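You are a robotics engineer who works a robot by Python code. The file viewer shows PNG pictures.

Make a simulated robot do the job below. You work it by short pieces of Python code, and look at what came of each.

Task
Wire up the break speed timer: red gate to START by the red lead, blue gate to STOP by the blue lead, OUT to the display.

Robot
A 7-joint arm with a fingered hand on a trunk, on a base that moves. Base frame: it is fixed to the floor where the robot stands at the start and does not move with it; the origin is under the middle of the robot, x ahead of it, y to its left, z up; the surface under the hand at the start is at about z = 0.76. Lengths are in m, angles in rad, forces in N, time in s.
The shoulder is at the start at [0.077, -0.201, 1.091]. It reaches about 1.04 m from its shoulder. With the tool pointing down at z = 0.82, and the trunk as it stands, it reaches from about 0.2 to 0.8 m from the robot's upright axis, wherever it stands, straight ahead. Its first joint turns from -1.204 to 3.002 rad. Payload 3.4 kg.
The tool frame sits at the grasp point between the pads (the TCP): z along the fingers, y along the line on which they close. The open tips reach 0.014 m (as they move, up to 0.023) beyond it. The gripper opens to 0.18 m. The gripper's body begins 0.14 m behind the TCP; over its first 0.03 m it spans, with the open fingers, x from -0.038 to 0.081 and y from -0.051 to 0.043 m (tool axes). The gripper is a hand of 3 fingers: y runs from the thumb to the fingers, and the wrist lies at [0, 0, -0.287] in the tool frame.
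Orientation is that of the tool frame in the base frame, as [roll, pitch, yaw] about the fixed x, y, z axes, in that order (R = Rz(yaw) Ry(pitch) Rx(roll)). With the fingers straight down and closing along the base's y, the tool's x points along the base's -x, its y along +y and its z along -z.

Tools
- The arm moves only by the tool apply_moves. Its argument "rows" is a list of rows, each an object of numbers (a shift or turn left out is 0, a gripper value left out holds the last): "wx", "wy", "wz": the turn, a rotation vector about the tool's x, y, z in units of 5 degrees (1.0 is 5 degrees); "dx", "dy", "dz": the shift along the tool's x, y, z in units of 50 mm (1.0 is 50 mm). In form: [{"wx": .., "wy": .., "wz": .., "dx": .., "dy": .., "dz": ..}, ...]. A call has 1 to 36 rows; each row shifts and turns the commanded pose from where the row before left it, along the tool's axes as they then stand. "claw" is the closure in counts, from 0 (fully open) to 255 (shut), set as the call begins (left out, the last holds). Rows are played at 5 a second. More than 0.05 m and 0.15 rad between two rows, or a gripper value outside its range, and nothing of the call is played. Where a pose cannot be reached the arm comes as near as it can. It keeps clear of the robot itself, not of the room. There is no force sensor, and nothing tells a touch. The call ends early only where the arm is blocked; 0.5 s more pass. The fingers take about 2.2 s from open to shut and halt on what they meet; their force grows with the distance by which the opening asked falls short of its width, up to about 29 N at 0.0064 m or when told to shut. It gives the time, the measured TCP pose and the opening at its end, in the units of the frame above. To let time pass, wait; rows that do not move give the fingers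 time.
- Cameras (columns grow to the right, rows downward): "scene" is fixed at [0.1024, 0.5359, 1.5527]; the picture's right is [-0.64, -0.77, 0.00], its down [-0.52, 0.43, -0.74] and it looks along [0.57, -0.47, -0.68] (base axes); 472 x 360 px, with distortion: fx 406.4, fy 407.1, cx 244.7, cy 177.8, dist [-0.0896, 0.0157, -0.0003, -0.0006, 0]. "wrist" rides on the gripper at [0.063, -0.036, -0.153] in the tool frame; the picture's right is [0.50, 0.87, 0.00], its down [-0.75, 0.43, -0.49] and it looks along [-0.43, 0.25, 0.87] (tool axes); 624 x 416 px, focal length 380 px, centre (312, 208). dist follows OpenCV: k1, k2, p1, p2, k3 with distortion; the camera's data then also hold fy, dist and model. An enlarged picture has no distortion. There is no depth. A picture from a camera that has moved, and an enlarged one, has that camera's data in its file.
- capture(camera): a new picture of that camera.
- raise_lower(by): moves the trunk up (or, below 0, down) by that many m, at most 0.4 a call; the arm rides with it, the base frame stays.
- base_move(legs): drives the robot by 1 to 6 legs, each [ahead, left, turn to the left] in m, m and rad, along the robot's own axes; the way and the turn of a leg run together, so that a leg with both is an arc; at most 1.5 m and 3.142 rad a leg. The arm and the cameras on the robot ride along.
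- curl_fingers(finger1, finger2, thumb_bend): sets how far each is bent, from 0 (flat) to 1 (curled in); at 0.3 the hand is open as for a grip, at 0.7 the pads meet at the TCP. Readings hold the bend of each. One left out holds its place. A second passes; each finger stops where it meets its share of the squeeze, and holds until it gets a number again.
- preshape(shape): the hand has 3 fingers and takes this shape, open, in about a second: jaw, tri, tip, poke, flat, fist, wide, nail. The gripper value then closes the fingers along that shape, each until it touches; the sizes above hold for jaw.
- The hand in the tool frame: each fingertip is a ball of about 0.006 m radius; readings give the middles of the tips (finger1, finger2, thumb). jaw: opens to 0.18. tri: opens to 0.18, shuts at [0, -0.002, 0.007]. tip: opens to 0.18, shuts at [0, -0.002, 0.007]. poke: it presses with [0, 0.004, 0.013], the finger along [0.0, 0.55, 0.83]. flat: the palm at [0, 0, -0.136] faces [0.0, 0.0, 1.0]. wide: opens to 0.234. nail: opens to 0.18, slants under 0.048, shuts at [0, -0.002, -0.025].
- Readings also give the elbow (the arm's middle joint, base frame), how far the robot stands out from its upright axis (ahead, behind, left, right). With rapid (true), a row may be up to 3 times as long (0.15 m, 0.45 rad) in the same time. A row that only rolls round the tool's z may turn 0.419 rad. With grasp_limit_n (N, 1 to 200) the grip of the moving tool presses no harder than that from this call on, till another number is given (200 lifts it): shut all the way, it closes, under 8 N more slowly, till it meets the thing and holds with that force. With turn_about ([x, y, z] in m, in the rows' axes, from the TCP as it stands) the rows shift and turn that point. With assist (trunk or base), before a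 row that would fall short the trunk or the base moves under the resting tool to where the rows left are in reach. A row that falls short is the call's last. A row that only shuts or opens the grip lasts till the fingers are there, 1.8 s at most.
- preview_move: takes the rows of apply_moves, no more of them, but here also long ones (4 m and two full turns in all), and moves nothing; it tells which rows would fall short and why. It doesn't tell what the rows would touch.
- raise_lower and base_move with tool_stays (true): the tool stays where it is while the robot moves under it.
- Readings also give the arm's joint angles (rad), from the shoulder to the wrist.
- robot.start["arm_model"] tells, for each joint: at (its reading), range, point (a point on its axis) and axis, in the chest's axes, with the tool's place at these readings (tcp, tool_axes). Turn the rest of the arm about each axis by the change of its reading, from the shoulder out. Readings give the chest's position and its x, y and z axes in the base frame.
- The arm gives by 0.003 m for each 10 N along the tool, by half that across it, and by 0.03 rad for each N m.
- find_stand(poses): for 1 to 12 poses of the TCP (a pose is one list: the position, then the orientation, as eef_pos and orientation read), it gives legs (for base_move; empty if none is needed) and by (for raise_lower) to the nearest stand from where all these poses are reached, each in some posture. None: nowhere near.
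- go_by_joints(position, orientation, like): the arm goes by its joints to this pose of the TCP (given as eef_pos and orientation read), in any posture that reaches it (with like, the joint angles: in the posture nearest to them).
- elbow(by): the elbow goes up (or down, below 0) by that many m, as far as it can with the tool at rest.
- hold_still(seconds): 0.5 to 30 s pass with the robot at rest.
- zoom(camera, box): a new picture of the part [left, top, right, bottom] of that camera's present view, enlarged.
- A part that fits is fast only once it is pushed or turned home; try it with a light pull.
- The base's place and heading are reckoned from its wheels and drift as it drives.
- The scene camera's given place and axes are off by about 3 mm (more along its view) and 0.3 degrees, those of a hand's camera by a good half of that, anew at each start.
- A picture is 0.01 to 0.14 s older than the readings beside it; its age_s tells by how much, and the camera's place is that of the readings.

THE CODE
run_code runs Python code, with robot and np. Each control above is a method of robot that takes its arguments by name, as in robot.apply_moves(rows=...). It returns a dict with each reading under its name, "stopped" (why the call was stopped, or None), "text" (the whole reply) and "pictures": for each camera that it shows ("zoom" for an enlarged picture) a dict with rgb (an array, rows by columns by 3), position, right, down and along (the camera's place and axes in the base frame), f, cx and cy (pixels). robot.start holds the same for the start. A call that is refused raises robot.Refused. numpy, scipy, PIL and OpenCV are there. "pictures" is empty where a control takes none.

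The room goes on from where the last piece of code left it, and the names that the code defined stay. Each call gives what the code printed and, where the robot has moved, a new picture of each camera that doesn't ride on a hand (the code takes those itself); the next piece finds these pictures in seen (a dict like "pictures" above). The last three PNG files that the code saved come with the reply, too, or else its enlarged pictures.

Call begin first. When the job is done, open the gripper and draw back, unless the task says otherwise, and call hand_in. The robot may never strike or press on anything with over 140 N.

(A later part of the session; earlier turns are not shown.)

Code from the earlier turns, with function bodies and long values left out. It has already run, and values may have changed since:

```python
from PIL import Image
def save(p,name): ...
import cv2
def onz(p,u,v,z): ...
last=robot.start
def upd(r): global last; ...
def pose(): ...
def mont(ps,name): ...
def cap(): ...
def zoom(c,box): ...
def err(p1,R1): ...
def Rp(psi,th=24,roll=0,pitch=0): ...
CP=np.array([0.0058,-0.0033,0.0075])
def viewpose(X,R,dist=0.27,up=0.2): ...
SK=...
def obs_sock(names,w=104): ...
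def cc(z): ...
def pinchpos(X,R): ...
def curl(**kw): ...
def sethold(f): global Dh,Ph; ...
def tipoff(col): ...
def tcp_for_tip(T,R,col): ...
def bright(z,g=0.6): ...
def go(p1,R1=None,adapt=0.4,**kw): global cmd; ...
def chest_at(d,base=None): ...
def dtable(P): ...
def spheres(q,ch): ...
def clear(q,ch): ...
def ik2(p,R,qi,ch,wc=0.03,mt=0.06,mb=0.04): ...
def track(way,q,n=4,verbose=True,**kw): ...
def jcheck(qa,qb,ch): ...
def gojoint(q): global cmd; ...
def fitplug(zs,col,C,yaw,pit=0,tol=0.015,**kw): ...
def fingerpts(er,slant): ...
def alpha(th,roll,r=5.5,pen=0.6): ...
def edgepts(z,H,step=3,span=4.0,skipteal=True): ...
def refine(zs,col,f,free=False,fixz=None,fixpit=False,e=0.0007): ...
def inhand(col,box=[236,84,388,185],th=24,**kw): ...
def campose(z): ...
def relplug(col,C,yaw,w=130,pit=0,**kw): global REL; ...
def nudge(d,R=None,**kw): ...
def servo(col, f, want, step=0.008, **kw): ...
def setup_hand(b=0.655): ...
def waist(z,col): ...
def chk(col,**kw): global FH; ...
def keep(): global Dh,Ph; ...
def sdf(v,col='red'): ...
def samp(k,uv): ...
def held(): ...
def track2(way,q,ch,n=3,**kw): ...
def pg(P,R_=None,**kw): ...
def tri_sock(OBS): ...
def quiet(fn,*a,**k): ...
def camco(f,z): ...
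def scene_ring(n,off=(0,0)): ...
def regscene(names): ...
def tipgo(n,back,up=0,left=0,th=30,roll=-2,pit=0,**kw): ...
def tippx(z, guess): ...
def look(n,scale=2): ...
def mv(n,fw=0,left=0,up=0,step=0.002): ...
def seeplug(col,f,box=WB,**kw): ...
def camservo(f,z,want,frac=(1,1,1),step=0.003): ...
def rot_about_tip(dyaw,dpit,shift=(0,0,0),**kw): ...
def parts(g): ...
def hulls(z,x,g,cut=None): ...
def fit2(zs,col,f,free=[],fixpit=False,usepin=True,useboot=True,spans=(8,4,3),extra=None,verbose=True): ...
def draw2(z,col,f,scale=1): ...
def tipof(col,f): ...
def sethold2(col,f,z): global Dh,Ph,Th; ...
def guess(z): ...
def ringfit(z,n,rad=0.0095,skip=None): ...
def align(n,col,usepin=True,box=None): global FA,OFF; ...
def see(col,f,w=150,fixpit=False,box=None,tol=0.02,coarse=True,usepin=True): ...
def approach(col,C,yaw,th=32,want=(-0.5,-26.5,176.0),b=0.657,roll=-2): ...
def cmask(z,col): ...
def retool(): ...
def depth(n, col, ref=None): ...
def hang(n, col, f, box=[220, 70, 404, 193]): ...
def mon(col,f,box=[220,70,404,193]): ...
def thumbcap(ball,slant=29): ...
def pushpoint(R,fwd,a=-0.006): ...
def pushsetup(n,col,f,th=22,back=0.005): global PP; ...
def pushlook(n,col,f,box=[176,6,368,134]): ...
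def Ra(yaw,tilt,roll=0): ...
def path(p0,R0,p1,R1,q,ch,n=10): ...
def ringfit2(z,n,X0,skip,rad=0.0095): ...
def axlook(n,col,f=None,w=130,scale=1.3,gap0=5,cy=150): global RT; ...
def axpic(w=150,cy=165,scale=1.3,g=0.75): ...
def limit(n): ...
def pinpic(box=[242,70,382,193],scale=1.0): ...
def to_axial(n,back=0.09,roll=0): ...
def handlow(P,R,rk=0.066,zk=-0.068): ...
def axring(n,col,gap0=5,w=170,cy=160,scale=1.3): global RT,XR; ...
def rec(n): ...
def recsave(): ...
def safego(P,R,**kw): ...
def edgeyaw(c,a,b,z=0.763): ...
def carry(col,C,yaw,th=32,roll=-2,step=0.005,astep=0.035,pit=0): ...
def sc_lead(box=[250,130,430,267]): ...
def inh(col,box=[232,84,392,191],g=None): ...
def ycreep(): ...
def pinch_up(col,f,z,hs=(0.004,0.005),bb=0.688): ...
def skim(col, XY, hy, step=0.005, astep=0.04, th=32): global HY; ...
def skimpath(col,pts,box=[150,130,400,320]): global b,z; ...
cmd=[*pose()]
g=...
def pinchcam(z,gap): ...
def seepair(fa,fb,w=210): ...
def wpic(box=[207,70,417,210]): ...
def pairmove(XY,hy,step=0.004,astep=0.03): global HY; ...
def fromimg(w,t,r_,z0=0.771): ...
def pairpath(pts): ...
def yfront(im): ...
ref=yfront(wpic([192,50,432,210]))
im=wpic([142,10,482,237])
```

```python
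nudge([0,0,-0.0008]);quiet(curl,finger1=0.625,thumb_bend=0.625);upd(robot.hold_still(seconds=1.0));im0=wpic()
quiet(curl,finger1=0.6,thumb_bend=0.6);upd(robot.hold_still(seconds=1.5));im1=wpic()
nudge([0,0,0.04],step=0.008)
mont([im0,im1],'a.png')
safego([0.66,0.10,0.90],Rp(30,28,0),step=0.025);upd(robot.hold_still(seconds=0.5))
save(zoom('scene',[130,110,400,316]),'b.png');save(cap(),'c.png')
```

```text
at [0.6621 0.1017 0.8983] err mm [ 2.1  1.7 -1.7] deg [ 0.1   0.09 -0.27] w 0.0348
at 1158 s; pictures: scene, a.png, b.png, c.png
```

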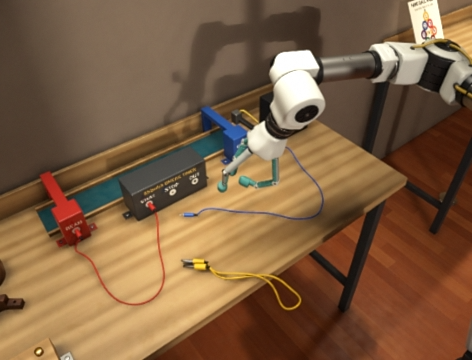

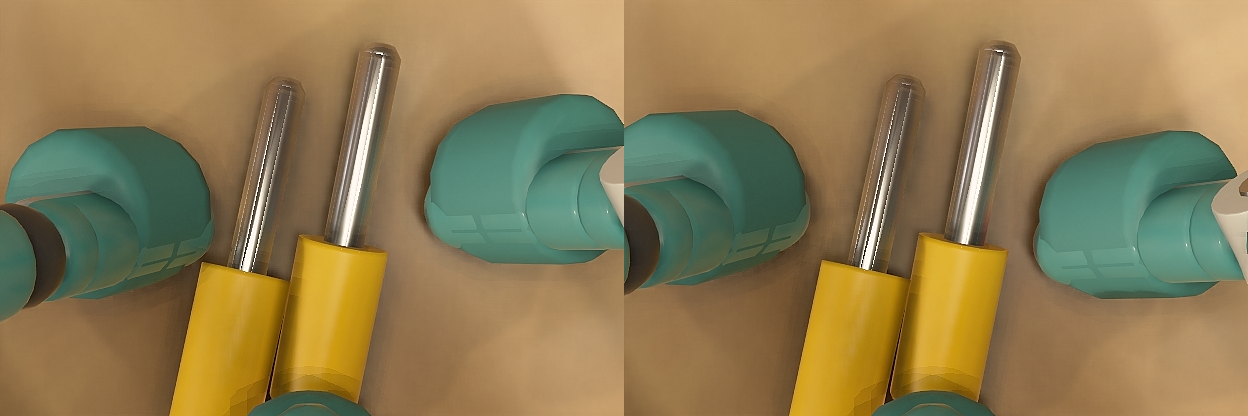

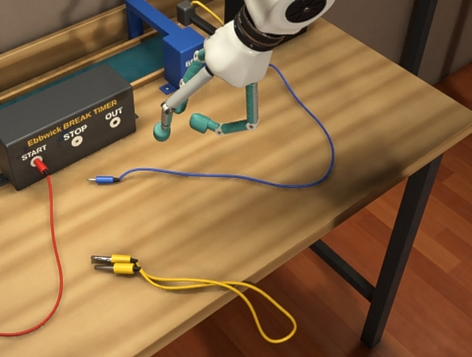

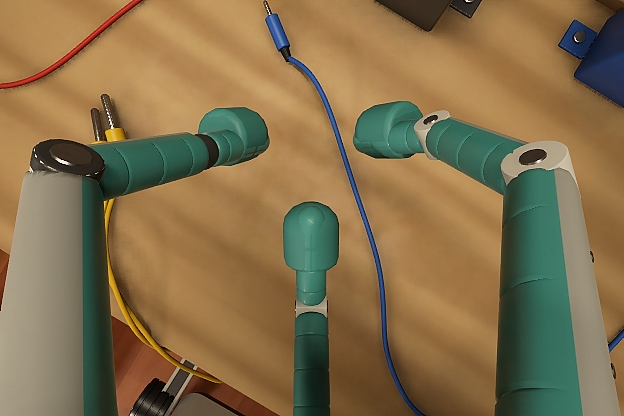

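```python
YBOX=[165,240,235,293];YREF=zoom('scene',YBOX);YT=last['time_s']
def ycreep():
    z=zoom('scene',YBOX)
    def cen(z):
        a=np.asarray(z['rgb']).astype(float);m=((a[...,0]>150)&(a[...,2]<0.3*a[...,0])&(a[...,1]>0.65*a[...,0])).astype(np.uint8);m=cv2.morphologyEx(m,cv2.MORPH_OPEN,np.ones((17,17),np.uint8))
        ys,xs=np.nonzero(m);return np.array([xs.mean(),ys.mean(),len(xs)]) if len(xs) else np.zeros(3)
    print('yellow shift px (3/mm)',np.round(cen(z)-cen(YREF),1),'after',round(last['time_s']-YT,1));return z
quiet(curl,finger1=0.45,thumb_bend=0.45)
OBS=[];CAPS=[]
for X,yaw,lean,dist,names in ((SK['sp']-[0,0.035,0],0,42,0.30,['sp','ou']),(SK['sp']-[0,0.035,0],22,56,0.30,['sp','ou']),(SK['bg'],18,55,0.30,['bg']),((SK['bg']+SK['di'])/2,0,45,0.32,['bg','di']),((SK['bg']+SK['di'])/2,-12,60,0.34,['bg','di'])):
    R=Rp(yaw,lean,0);P=viewpose(X,R,dist,0.15)
    P[2]=max(P[2],0.925)
    if safego(P,R,step=0.03,quiet=True) is None: continue
    upd(robot.hold_still(seconds=0.5));CAPS.append(obs_sock(names))
old=dict(SK);new=tri_sock(OBS);print({n:np.round((new[n]-old[n])*1000,1) for n in new})
ycreep();mont(CAPS[-2:],'a.png')
```

```text
[('sp', array([315.8, 181.7]), array([315.5, 184.6]), array([ 52.3, 147.7]), array([12.3, 35. ])), ('ou', array([304.4, 179.8]), array([303.6, 182.5]), array([ 52.4, 147.3]), array([20.5, 56.4]))]
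[('sp', array([314. , 193.7]), array([312.5, 195.8]), array([ 64.9, 136.9]), array([16.9, 34.8])), ('ou', array([315.8, 193.9]), array([314.1, 196.1]), array([ 72.5, 142.6]), array([28.1, 55.6]))]
[('bg', array([310.3, 201.4]), array([309.1, 203.8]), array([ 72.4, 142.3]), array([16.6, 34.1]))]
[('bg', array([311.2, 200.8]), array([311.1, 203.5]), array([ 53.5, 145.1]), array([13.5, 36.2])), ('di', array([295. , 192.3]), array([296.1, 195.2]), array([ 51.1, 141.4]), array([24. , 64.2]))]
[('bg', array([316., 197.]), array([316.4, 199.5]), array([ 82.4, 140.2]), array([19.6, 33.8])), ('di', array([295.1, 191.5]), array([295.8, 193.7]), array([ 70.2, 129.6]), array([29.8, 54. ]))]
bg [ 0.8388 -0.0695  0.8091] [0.0004, 0.0002, 0.0002]
di [ 0.8331 -0.2675  0.8108] [0.0, 0.0]
ou [0.8177 0.1156 0.8046] [0.0004, 0.0004]
sp [0.8189 0.1863 0.8059] [0.0005, 0.0005]
{'bg': array([-1.2, -0.2,  2.3]), 'di': array([-0.6,  2.4,  2.7]), 'ou': array([ 3.8, -0.2, -4.5]), 'sp': array([ 3. ,  0.6, -2.1])}
yellow shift px (3/mm) [  2.8  -8.9 681. ] after 13.1
at 1171 s; pictures: scene, a.png
```

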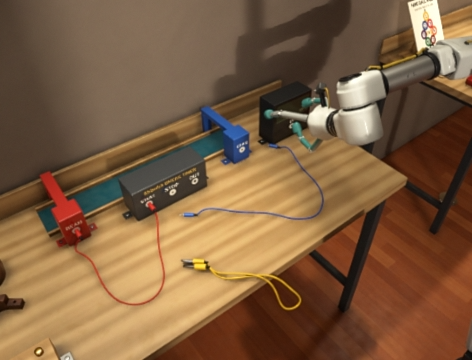

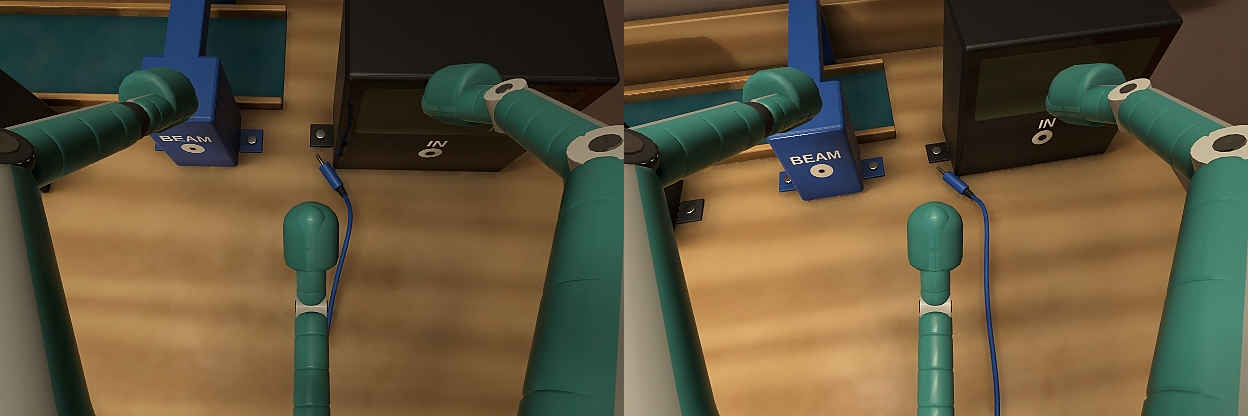

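```python
for n in ('sp','ou','bg','di'):
    SK[n]=np.mean([onz(cc(o[1]),*o[2],0.808) for o in OBS if o[0]==n],0);print(n,SK[n])
safego([0.70,0.05,0.92],Rp(30,35,0),step=0.03,quiet=True)
quiet(curl,finger1=0.63,thumb_bend=0.63)
B2=np.array([0.748,0.187,0.7685]);R=Rp(58,32,-2)
safego(pinchpos(B2+[0,0,0.10],R),R,step=0.025,quiet=True)
W0=(-0.3,-26.8,176.4)
f,z=approach('blue',B2,58,b=0.657,want=W0)
if np.abs(camco(f,z)-W0).max()>0.7:
    camservo(f,z,W0);upd(robot.hold_still(seconds=0.5));f,z=see('blue',f,w=170,fixpit=True)
print(np.round(err(*cmd)[0]*1000,1))
mont([draw2(z,'blue',f),ycreep()],'b.png')
```

```text
sp [0.8179 0.1858 0.808 ]
ou [0.816  0.1155 0.808 ]
bg [ 0.8395 -0.0692  0.808 ]
di [ 0.8348 -0.2688  0.808 ]
1178.3 cam [  4.1 -18.8 221.2] yaw 50.0 pit 0.0 at [0.7539 0.1814 0.7675] gap 25.5
1180.3 cam [ -2.2 -22.7 202.1] yaw 51.8 pit 0.0 at [0.7536 0.1822 0.7687] gap 18.9
1181.0 cam [ -2.9 -23.6 201.9] yaw 52.0 pit 0.0 at [0.7542 0.1814 0.7676] gap 18.9
1182.0 cam [  0.1 -26.1 188.2] yaw 51.7 pit 0.0 at [0.7547 0.1823 0.7675] gap 18.9
1182.9 cam [ -1.5 -27.6 181.7] yaw 51.9 pit 0.0 at [0.7534 0.1816 0.7662] gap 18.9
1183.5 cam [ -0.1 -26.5 177.2] yaw 51.8 pit 0.0 at [0.7548 0.181  0.7677] gap 18.9
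  move [ 0.  -0.3 -0.8]
1184.5 cam [ -0.4 -26.5 176. ] yaw 51.8 pit 0.0 at [0.754  0.182  0.7678] gap 18.9
[-0.2 -1.4 -0.3]
yellow shift px (3/mm) [  2.5  -9.6 757. ] after 26.9
at 1184 s; pictures: scene, b.png
```

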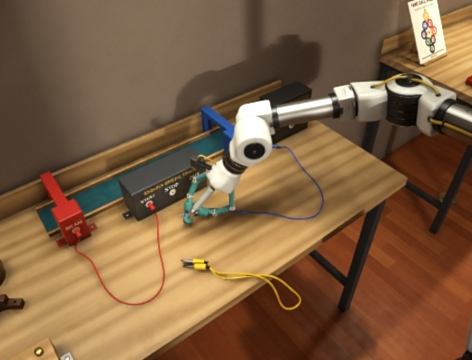

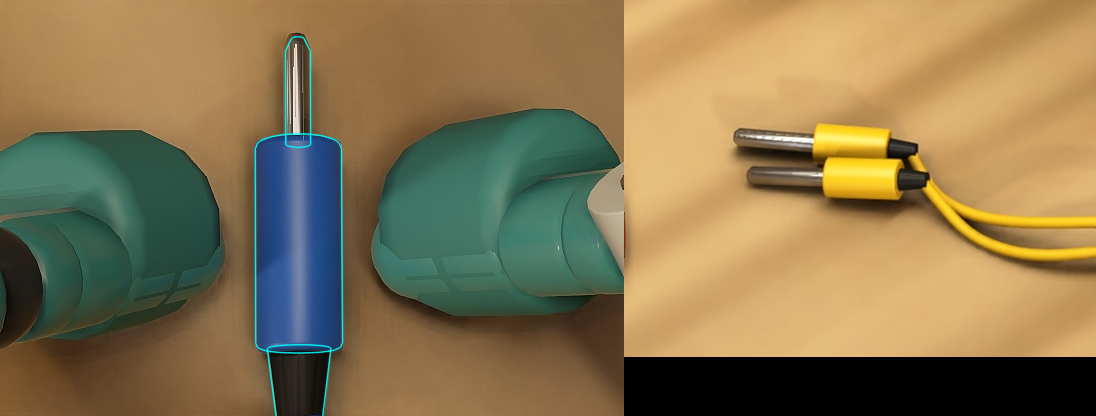

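```python
YREF=zoom('scene',YBOX);YT=last['time_s']
b,z=pinch_up('blue',f,z,hs=(0.004,),bb=0.69);print(last['fingertips'],pose()[0][2])
HY=52
skimpath('blue',[((0.757,0.198),44),((0.762,0.202),30)],box=[130,110,400,316])
```

```text
1189.7 body: cam [ -1.8 -23.8 177. ] yaw 51.9 pit 1.7 | with pin: cam [ -1.8 -23.8 177.1] yaw 51.9 pit 0.4 gap 8.6
1191.3 body: cam [ -2.  -23.6 177.8] yaw 45.6 pit 3.1 | with pin: cam [ -2.1 -23.7 178.3] yaw 45.7 pit 0.9 gap 7.1
[[0.007, 0.0048, 0.0076], [-0.007, 0.0039, -0.025], [0.0001, -0.0129, 0.0094]] 0.7713
1193.1 body: cam [ -2.5 -24.  178.4] yaw 38.7 pit 3.2 | with pin: cam [ -2.6 -23.9 178.2] yaw 39.0 pit 2.6 gap 8.8
   plug [0.7569 0.1987 0.7687] hand z 0.7711
1195.5 body: cam [ -2.5 -24.  178.3] yaw 26.5 pit 3.0 | with pin: cam [ -2.6 -23.9 178. ] yaw 26.8 pit 2.4 gap 9.2
   plug [0.7625 0.2032 0.7672] hand z 0.7717
at 1195 s; pictures: scene, a.png, b.png
```

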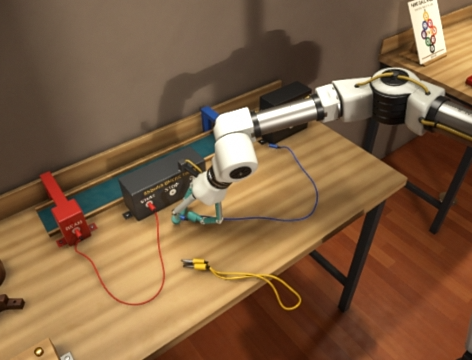

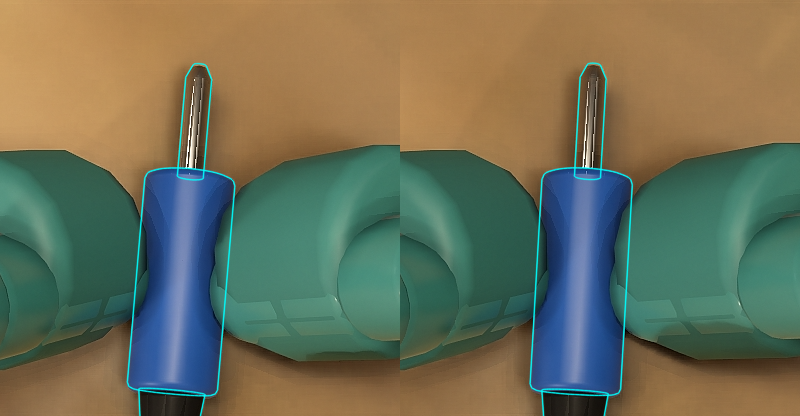

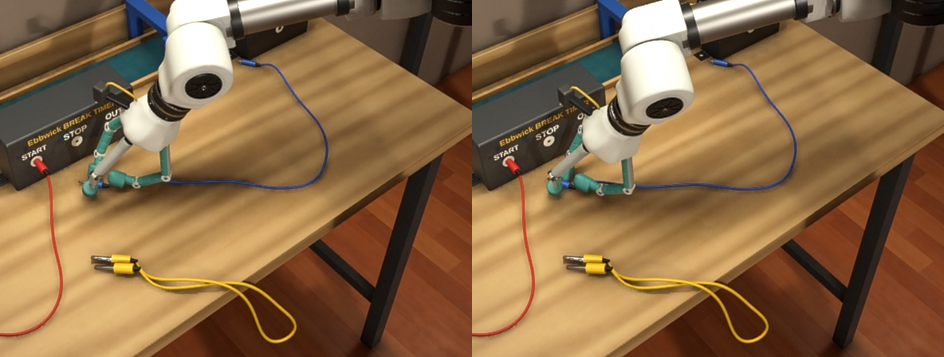

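```python
skimpath('blue',[((0.768,0.20),16),((0.774,0.196),2),((0.779,0.189),-10)],box=[130,110,400,316])
```

```text
1198.0 body: cam [ -2.7 -23.9 177.5] yaw 15.0 pit 2.5 | with pin: cam [ -2.7 -23.8 177.3] yaw 14.9 pit 2.4 gap 8.3
   plug [0.7695 0.1998 0.7677] hand z 0.7712
1200.4 body: cam [ -3.  -24.2 178.8] yaw 2.4 pit 3.3 | with pin: cam [ -2.9 -24.2 178.4] yaw 2.2 pit 2.8 gap 8.3
   plug [0.7748 0.1954 0.7667] hand z 0.7718
1202.5 body: cam [ -3.1 -24.3 178.8] yaw -7.7 pit 3.5 | with pin: cam [ -3.1 -24.1 178.3] yaw -7.7 pit 0.9 gap 8.3
   plug [0.7799 0.1901 0.7675] hand z 0.7713
at 1203 s; pictures: scene, a.png, b.png
```

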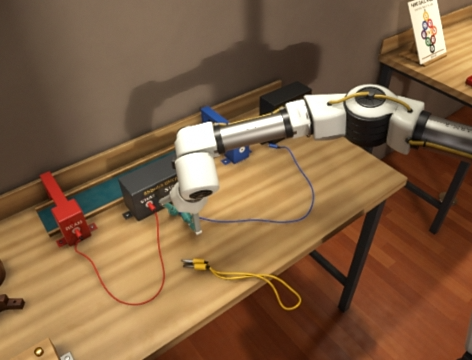

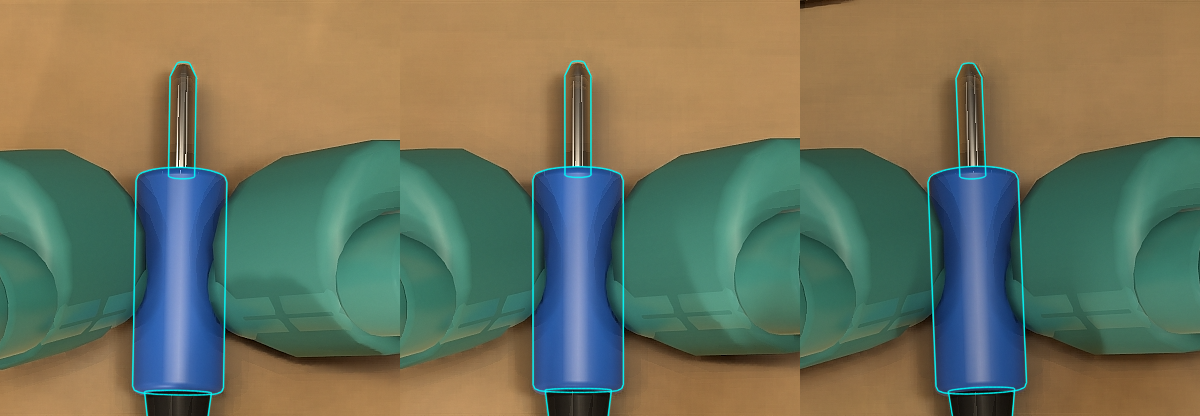

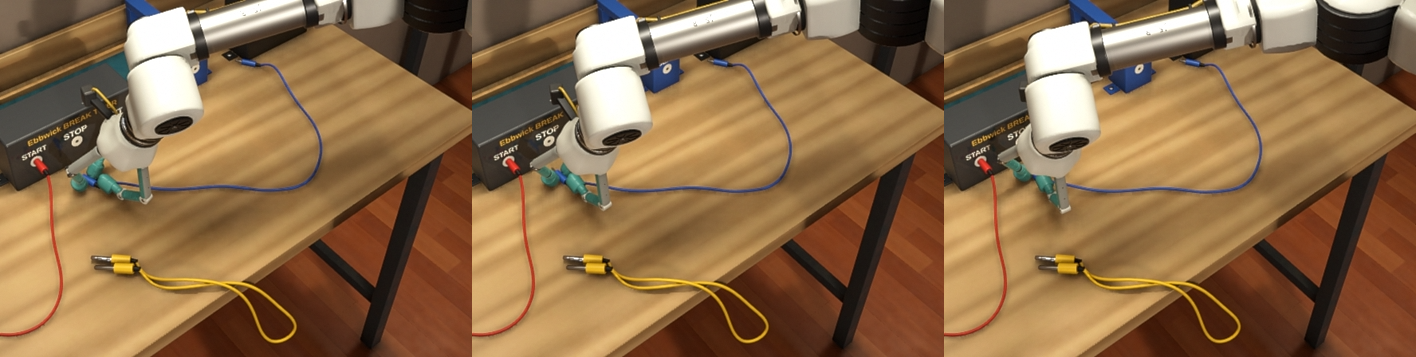

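```python
nudge([-0.004,0,0],step=0.002);quiet(curl,finger1=0.657,thumb_bend=0.657);upd(robot.hold_still(seconds=1.0))
f,z=see('blue',(b[0]-[0.004,0,0],b[1]+8,0),w=170,fixpit=True)
mont([draw2(z,'blue',f),cap()],'a.png');print(last['fingertips'])
```

```text
1205.5 cam [ -3.6 -26.7 176.9] yaw 23.9 pit 0.0 at [0.7797 0.1899 0.7677] gap 18.6
[[0.0149, 0.0082, 0.0073], [-0.007, 0.0039, -0.025], [0.0001, -0.0186, 0.0078]]
at 1205 s; pictures: scene, a.png
```

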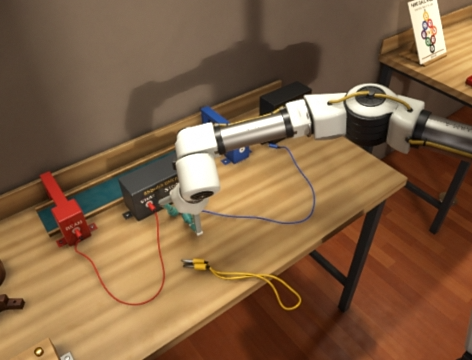

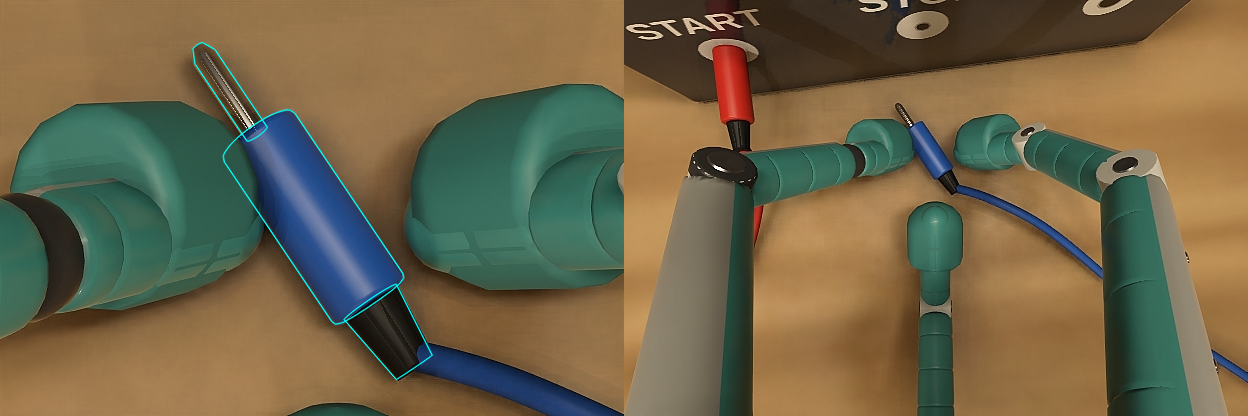

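```python
P=cmd[0]+cmd[1]@CP;R=Rp(-4,32,-2.5);go(P+[-0.003,0.002,0]-R@CP,R,step=0.002,astep=0.03,quiet=True,adapt=0)
quiet(curl,finger1=0.672,thumb_bend=0.672);upd(robot.hold_still(seconds=0.5))
f,z=see('blue',(f[0],10,0),w=170,fixpit=True);print(last['fingertips'],pose()[0][2],cmd[0][2])
mont([draw2(z,'blue',f)],'a.png')
```

```text
1208.5 cam [ -1.9 -28.9 176.6] yaw 17.1 pit -0.0 at [0.7786 0.1909 0.7678] gap 12.3
[[0.0125, 0.0077, 0.0082], [-0.007, 0.0039, -0.025], [-0.0001, -0.013, 0.0069]] 0.7713 0.771774459868997
at 1209 s; pictures: scene, a.png
```

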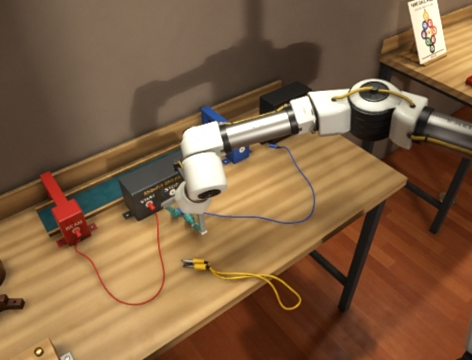

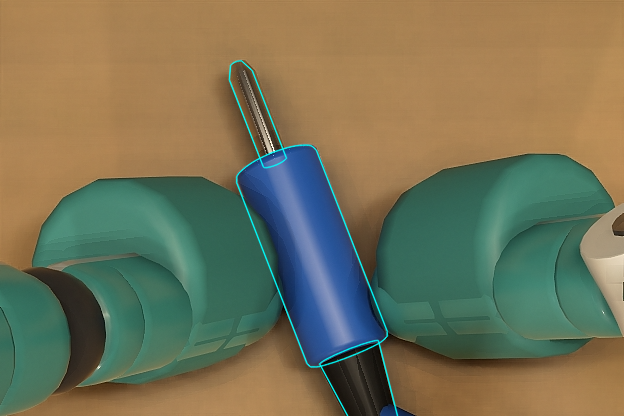

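```python
limit(6);quiet(curl,finger1=0.688,thumb_bend=0.688);upd(robot.hold_still(seconds=0.5))
f,z=see('blue',(f[0],10,0),w=170,fixpit=True);print(last['fingertips'],pose()[0][2],cmd[0][2])
mont([draw2(z,'blue',f)],'a.png')
```

```text
1210.8 cam [ -0.9 -27.8 177.1] yaw 11.2 pit -0.0 at [0.7769 0.1882 0.7678] gap 8.3
[[0.0112, 0.0064, 0.0072], [-0.007, 0.0039, -0.025], [0.0001, -0.0105, 0.0091]] 0.7725 0.771774459868997
at 1211 s; pictures: scene, a.png
```

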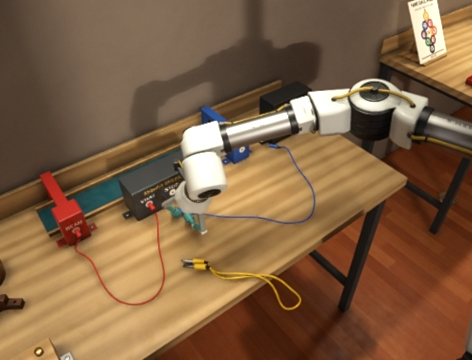

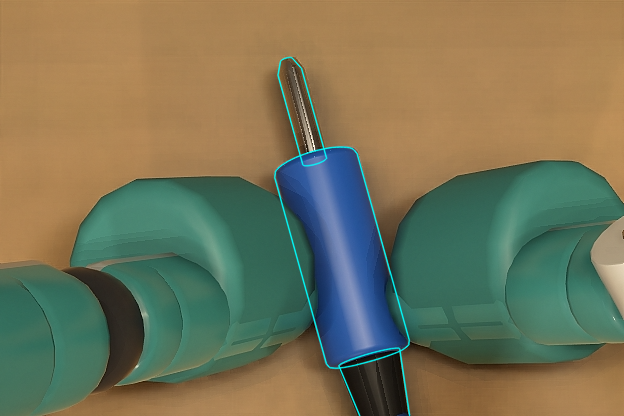

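```python
sethold2('blue',f,z);b=f
skimpath('blue',[((0.752,0.198),4),((0.725,0.218),14),((0.70,0.24),22)],box=[130,110,400,316])
```

```text
1212.8 body: cam [ -0.7 -28.5 179.9] yaw 12.0 pit 4.6 | with pin: cam [ -0.6 -28.  178.3] yaw 11.9 pit 0.8 gap 7.8
   plug [0.7573 0.1961 0.7669] hand z 0.7714
1215.3 body: cam [  0.9 -27.3 177.8] yaw 17.7 pit 2.7 | with pin: cam [  0.9 -27.2 177.6] yaw 17.4 pit 0.3 gap 7.6
   plug [0.7303 0.2168 0.768 ] hand z 0.7718
1217.7 body: cam [  0.8 -27.8 180.4] yaw 27.8 pit 4.1 | with pin: cam [  0.8 -27.6 179.7] yaw 27.8 pit 0.8 gap 8.1
   plug [0.7057 0.2377 0.7658] hand z 0.772
slipping
at 1218 s; pictures: scene, a.png, b.png
```

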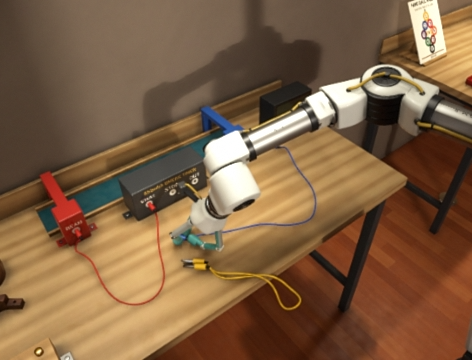

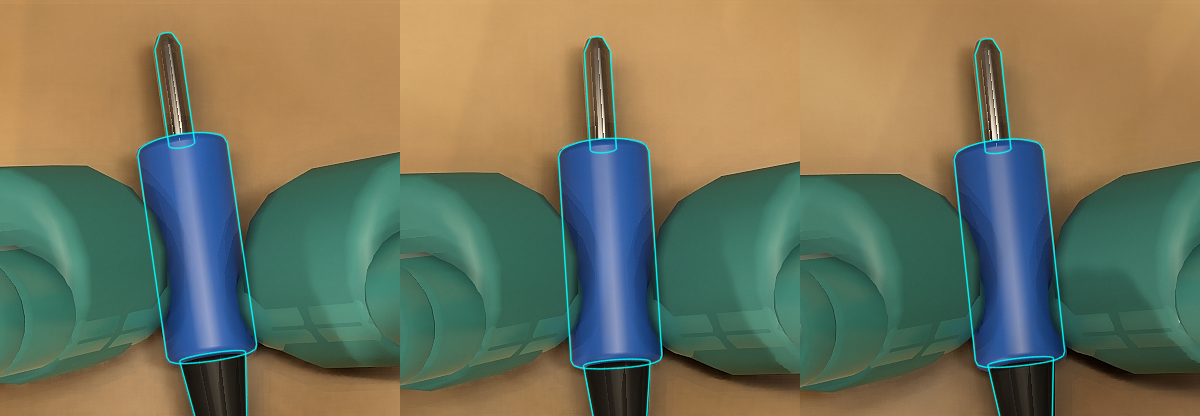

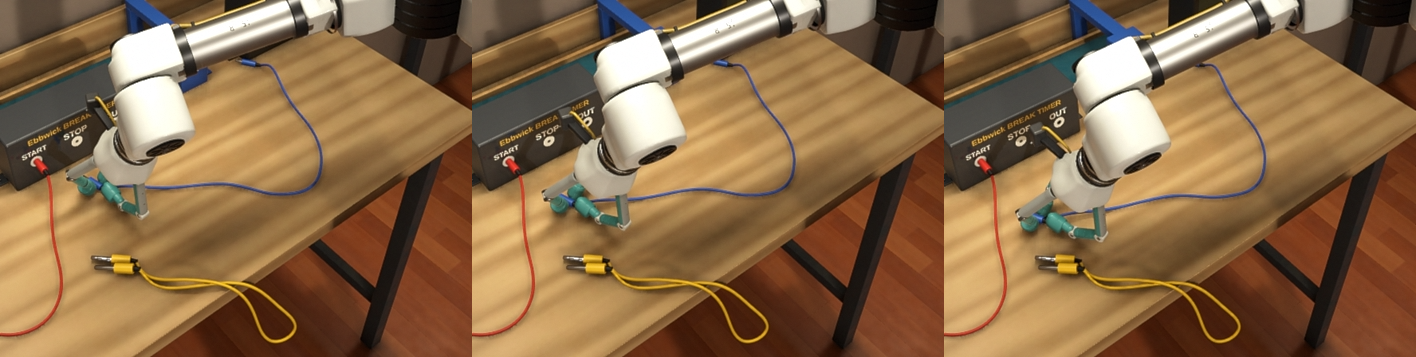

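```python
nudge([0,0,-0.001])
skimpath('blue',[((0.724,0.216),9),((0.746,0.196),-3),((0.763,0.182),-12)],box=[130,110,400,316])
quiet(curl,finger1=0.672,thumb_bend=0.672);quiet(curl,finger1=0.645,thumb_bend=0.645);upd(robot.hold_still(seconds=1.0))
f,z=see('blue',(b[0],b[1]+8,0),w=170,fixpit=True)
mont([draw2(z,'blue',f),cap()],'c.png')
```

```text
1220.4 body: cam [ -0.5 -28.9 179.7] yaw 14.5 pit 4.1 | with pin: cam [ -0.5 -28.9 179.7] yaw 14.5 pit 4.1 gap 9.4
   plug [0.7294 0.2148 0.7656] hand z 0.77
slipping
1223.9 cam [ -2.8 -27.7 175.3] yaw 32.3 pit 0.0 at [0.7284 0.2165 0.7689] gap 22.3
at 1224 s; pictures: scene, a.png, b.png, c.png
```

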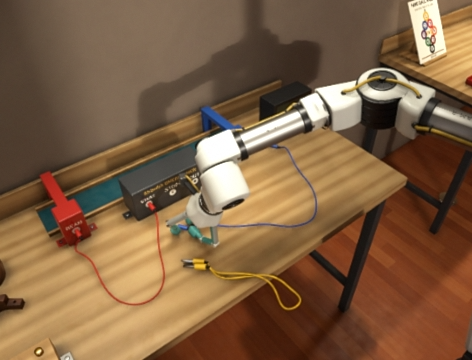

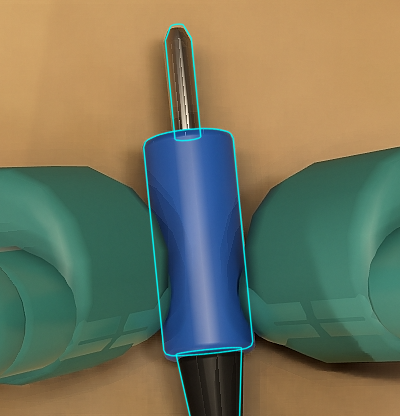

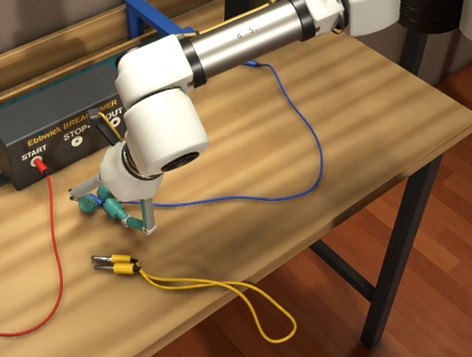

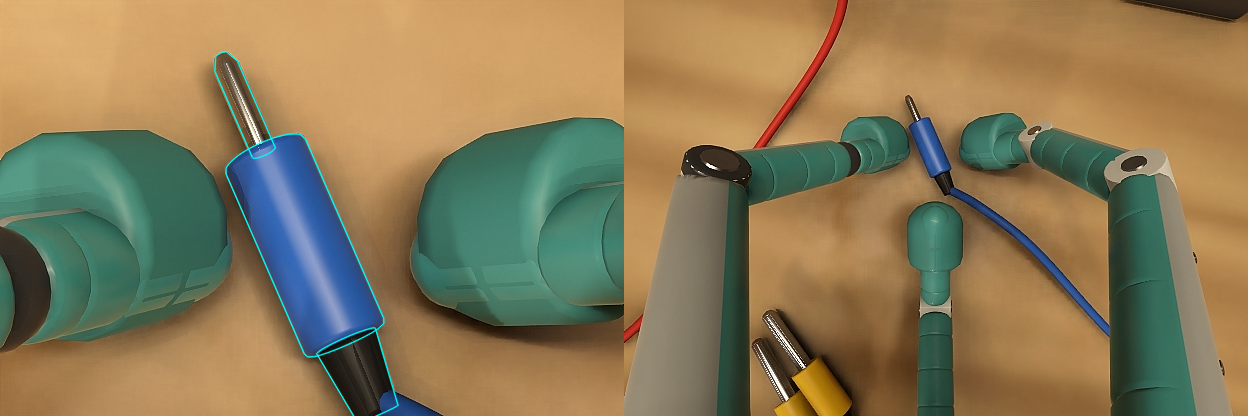

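```python
nudge([0,0,0.006],step=0.003)
R=Rp(f[1]+1,32,-2);pg(f[0]+[0,0,0.006],R,quiet=True,step=0.003,astep=0.04,adapt=0);quiet(curl,finger1=0.657,thumb_bend=0.657)
W0=(-0.4,-28.0,176.4)
for h in (0.003,0,0):
    upd(robot.hold_still(seconds=0.5));f,z=see('blue',f,w=170,fixpit=True)
    if h==0 and np.abs(camco(f,z)-W0).max()<0.6: break
    camservo(f,z,np.array(W0)+[0,0,h*1000])
upd(robot.hold_still(seconds=0.5));f,z=see('blue',f,w=170,fixpit=True);print(pose()[0][2],cmd[0][2])
b,z=pinch_up('blue',f,z,hs=(0.005,0.005),bb=0.688);print(b,last['fingertips'])
```

```text
1229.0 cam [ -2.9 -24.4 182.9] yaw 32.1 pit 0.0 at [0.7291 0.2182 0.7685] gap 19.7
  move [-4.2  0.1 -3.7]
1230.2 cam [ -0.1 -27.2 180.1] yaw 32.2 pit 0.0 at [0.728  0.2173 0.7677] gap 19.7
  move [-0.4 -0.7 -3.7]
1231.5 cam [ -0.1 -28.3 176.2] yaw 32.3 pit 0.0 at [0.7281 0.2163 0.7671] gap 19.7
1232.0 cam [ -0.  -28.3 176.5] yaw 32.3 pit 0.0 at [0.7281 0.2163 0.7668] gap 19.7
0.7702 0.7703245765265517
1237.1 body: cam [ -0.4 -26.9 176.9] yaw 35.7 pit 1.3 | with pin: cam [ -0.4 -26.8 176.8] yaw 35.5 pit 0.5 gap 6.9
1238.5 body: cam [ -0.9 -27.  177.5] yaw 32.5 pit 2.4 | with pin: cam [ -0.9 -27.  177.4] yaw 32.4 pit 1.4 gap 8.4
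1239.8 body: cam [ -1.  -27.1 177.6] yaw 32.3 pit 1.5 | with pin: cam [ -1.  -26.9 176.9] yaw 32.5 pit 3.0 gap 8.4
(array([0.7283, 0.2165, 0.7739]), np.float64(32.49914891224799), np.float64(2.9623293085344624)) [[0.0093, 0.0054, 0.0078], [-0.007, 0.0039, -0.025], [-0.0002, -0.0126, 0.0078]]
at 1240 s; pictures: scene, a.png
```

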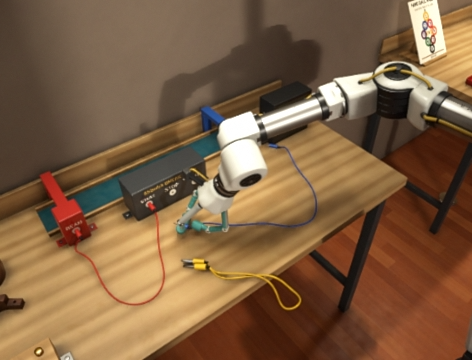

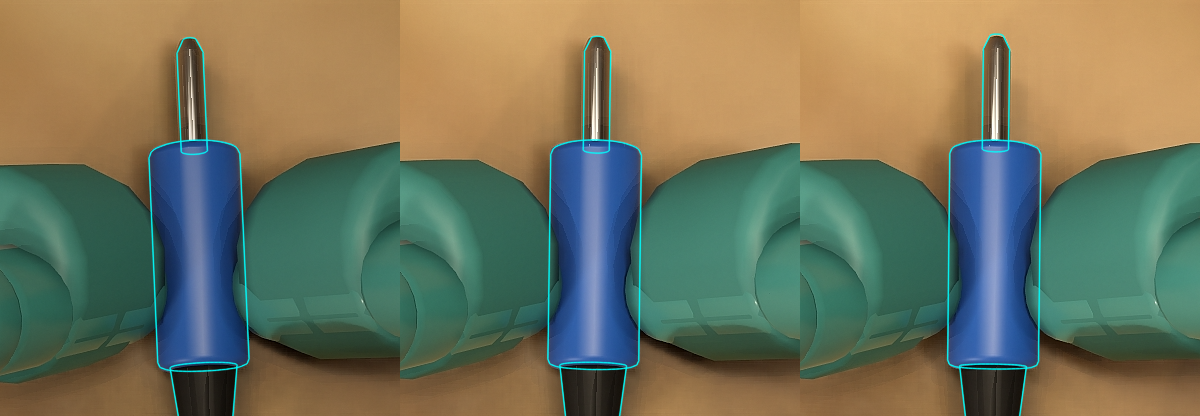

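```python
ims=[]
for C,y in (((0.740,0.203,0.780),23),((0.752,0.192,0.790),12),((0.762,0.187,0.802),2)):
    b,z=carry('blue',C,y,step=0.004,astep=0.03,pit=2);ims.append(draw2(z,'blue',b)[:,110:510])
    if camco(b,z)[2]>179: print('slipping');break
mont(ims,'a.png');save(cap(),'b.png')
```

```text
1241.9 body: cam [ -1.  -27.1 177.5] yaw 22.9 pit 2.1 | with pin: cam [ -1.  -26.9 176.9] yaw 23.1 pit 2.6 gap 8.4
1244.2 body: cam [ -1. -27. 177.] yaw 12.2 pit 2.6 | with pin: cam [ -1.  -26.9 176.9] yaw 12.1 pit 1.5 gap 8.4
1246.3 body: cam [ -1.  -27.1 177.3] yaw 2.7 pit 4.7 | with pin: cam [ -1.  -26.9 176.7] yaw 2.5 pit 2.5 gap 8.4
at 1246 s; pictures: scene, a.png, b.png
```

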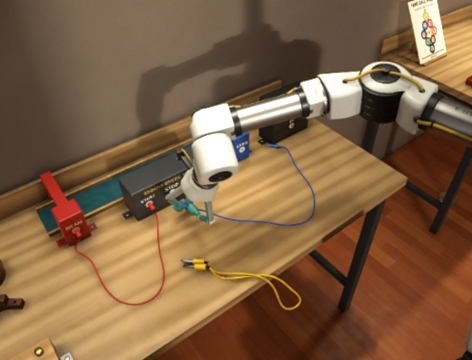

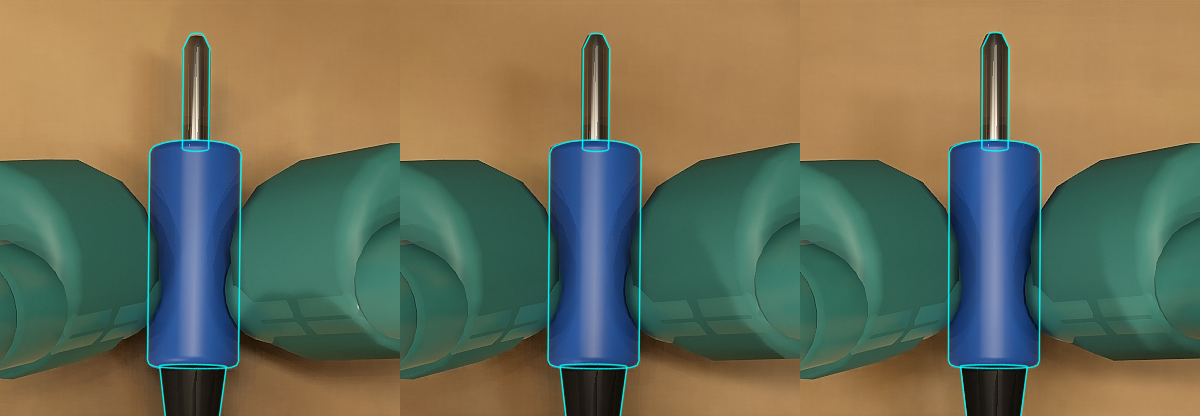

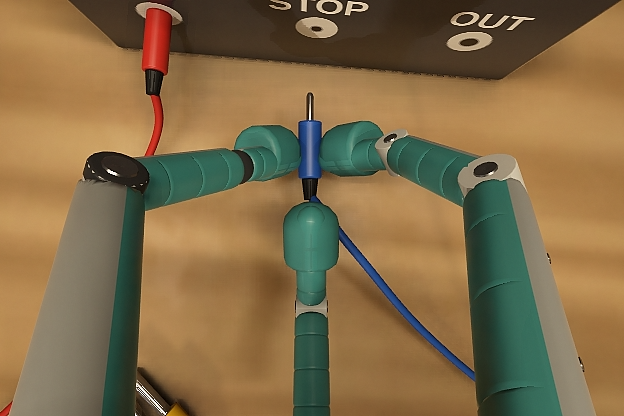

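```python
tipgo('sp',0.02,th=32,pit=1,step=0.004,astep=0.03,quiet=True);b,z=inh('blue')
tipgo('sp',0.008,th=32,pit=1,step=0.004,astep=0.03);upd(robot.hold_still(seconds=0.5))
im=align('sp','blue');z,im2=look('sp');mont([im,im2],'a.png')
```

```text
1247.7 body: cam [ -1.  -27.3 177.7] yaw -1.1 pit 5.0 | with pin: cam [ -1.  -27.  176.8] yaw -1.5 pit 1.7 gap 8.4
at [0.7704 0.1877 0.8116] err mm [-0.   0.4  0.6] deg [0.02 0.   0.01] w 0.0047
1249.2 tip-ring fwd,left,up [-6.6 -0.1 -0.2] dyaw 0.0 pit 1.4 cam [ -1.  -27.  176.8] ring [0.8174 0.1861 0.8077] 0.1 gap 8.4
1249.2 ring (array([299.8, 129.3]), array([ 78.8, 247.8])) gap 0.0047
at 1249 s; pictures: scene, a.png
```

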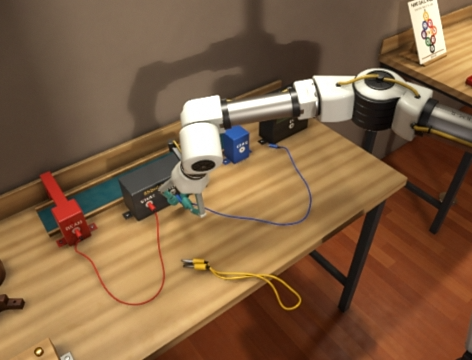

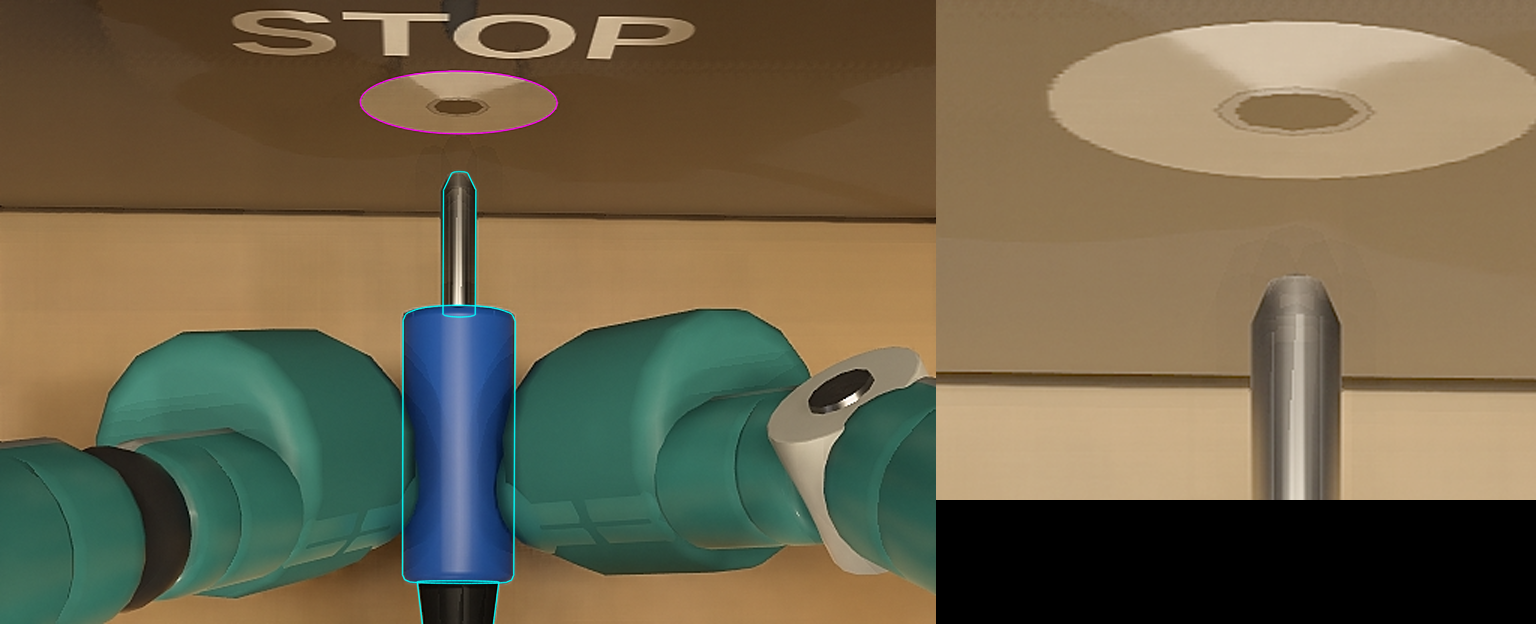

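```python
mv('sp',4.5,0.1,0.4);z,im2=look('sp');im=align('sp','blue');mont([im,im2],'a.png')
```

```text
1250.7 ring None gap 0.0047
1250.7 tip-ring fwd,left,up [-1.2 -0.9  0.2] dyaw -0.0 pit 1.5 cam [ -1.  -27.  176.7] ring [0.8174 0.1856 0.8088] 0.13 gap 8.4
at 1251 s; pictures: scene, a.png
```

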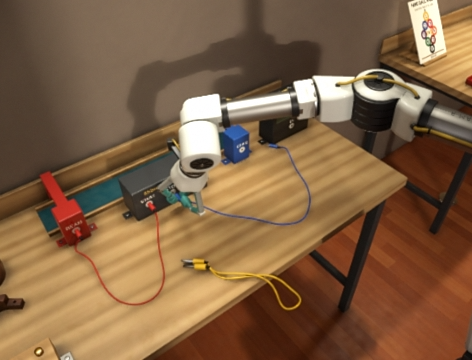

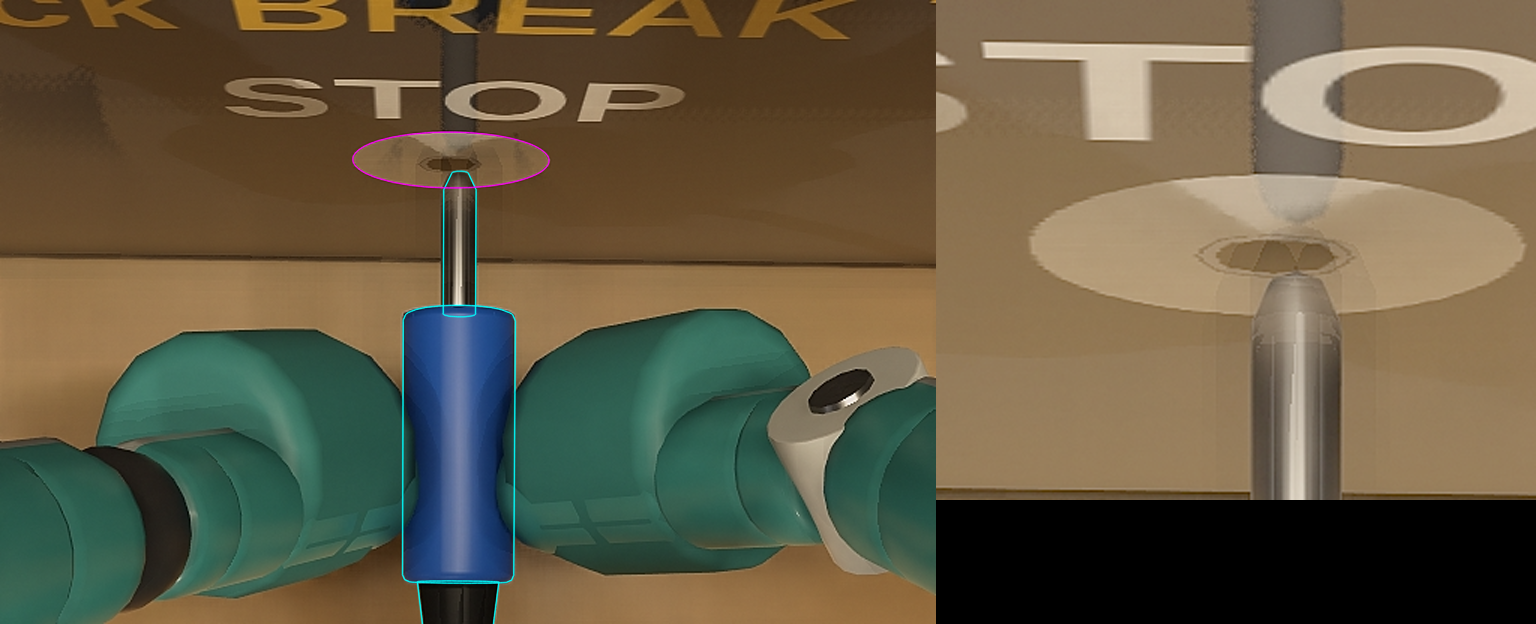

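```python
def feed(n,col,steps,lim=179.6):
    global g,z
    ims=[]
    for s in steps:
        mv(n,*s);z,im=pinpic();ims.append(im)
        g=fit2([z],col,guess(z),useboot=False,usepin=False,spans=(8,4,3),verbose=False);print(np.round(camco(g,z),1),round(g[1],1),round(g[2],1),last['fingertips'],np.round(err(*cmd)[0]*1000,1))
        if camco(g,z)[2]>lim: break
    mont([cv2.resize(i,None,fx=1.25,fy=1.25) for i in ims],'a.png')
feed('sp','blue',[(0.5,0.7,0),(2,0,0),(1.2,0,0),(1,0,0)])
```

```text
[ -1.  -27.1 177.3] -1.1 3.6 [[0.0093, 0.0054, 0.0078], [-0.007, 0.0039, -0.025], [-0.0002, -0.0126, 0.0078]] [ 1.6  0.9 -0.4]
[ -1.  -27.2 177.4] -1.0 4.0 [[0.0093, 0.0054, 0.0078], [-0.007, 0.0039, -0.025], [-0.0002, -0.0126, 0.0078]] [-0.4  0.7  1.1]
[ -0.9 -27.1 177.5] -2.2 2.7 [[0.0087, 0.0052, 0.0068], [-0.007, 0.0039, -0.025], [-0.0002, -0.0126, 0.0078]] [0.1 1.1 0.9]
[ -0.9 -26.7 177.4] -2.4 3.2 [[0.0087, 0.0052, 0.0068], [-0.007, 0.0039, -0.025], [-0.0002, -0.0126, 0.0078]] [-0.1  1.  -0.2]
at 1255 s; pictures: scene, a.png
```

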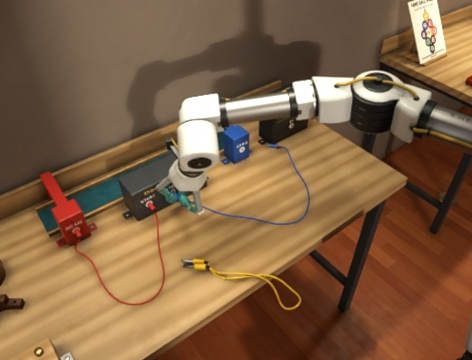

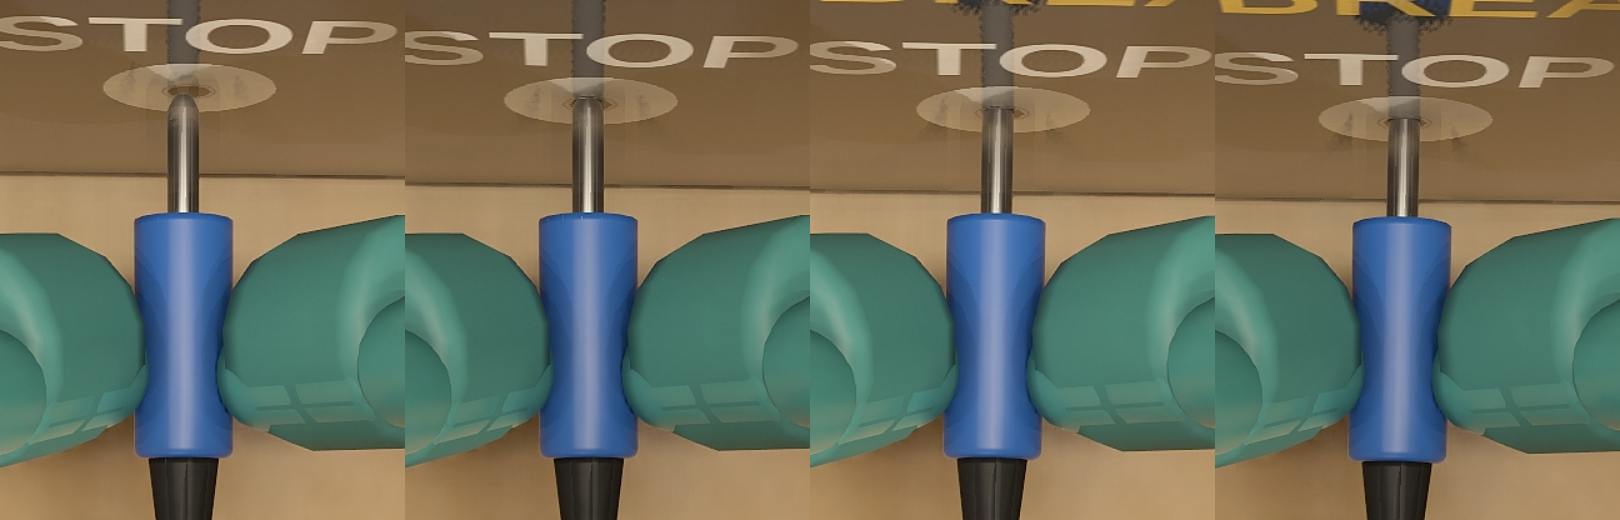

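```python
feed('sp','blue',[(1,-0.2,0),(1,0,0),(1,0,0),(1,0,0)])
```

```text
[ -0.9 -26.3 177.5] -1.6 3.3 [[0.0087, 0.006, 0.0068], [-0.007, 0.0039, -0.025], [-0.0001, -0.0119, 0.0074]] [-1.9  0.3 -0.5]
[ -1.  -27.1 178.2] -0.6 4.0 [[0.0087, 0.006, 0.0068], [-0.007, 0.0039, -0.025], [-0.0001, -0.0119, 0.0074]] [-1.   0.2  1.4]
[ -1.  -26.8 179.2] -1.4 10.1 [[0.0071, 0.0062, 0.0073], [-0.007, 0.0039, -0.025], [-0.0001, -0.0119, 0.0074]] [-1.2  1.   0.6]
[ -2.3 -10.2 105.6] -1.0 -4.3 [[0.0101, 0.0056, 0.0079], [-0.007, 0.0039, -0.025], [0.0, -0.0102, 0.007]] [-0.   1.4 -0.4]
at 1259 s; pictures: scene, a.png
```

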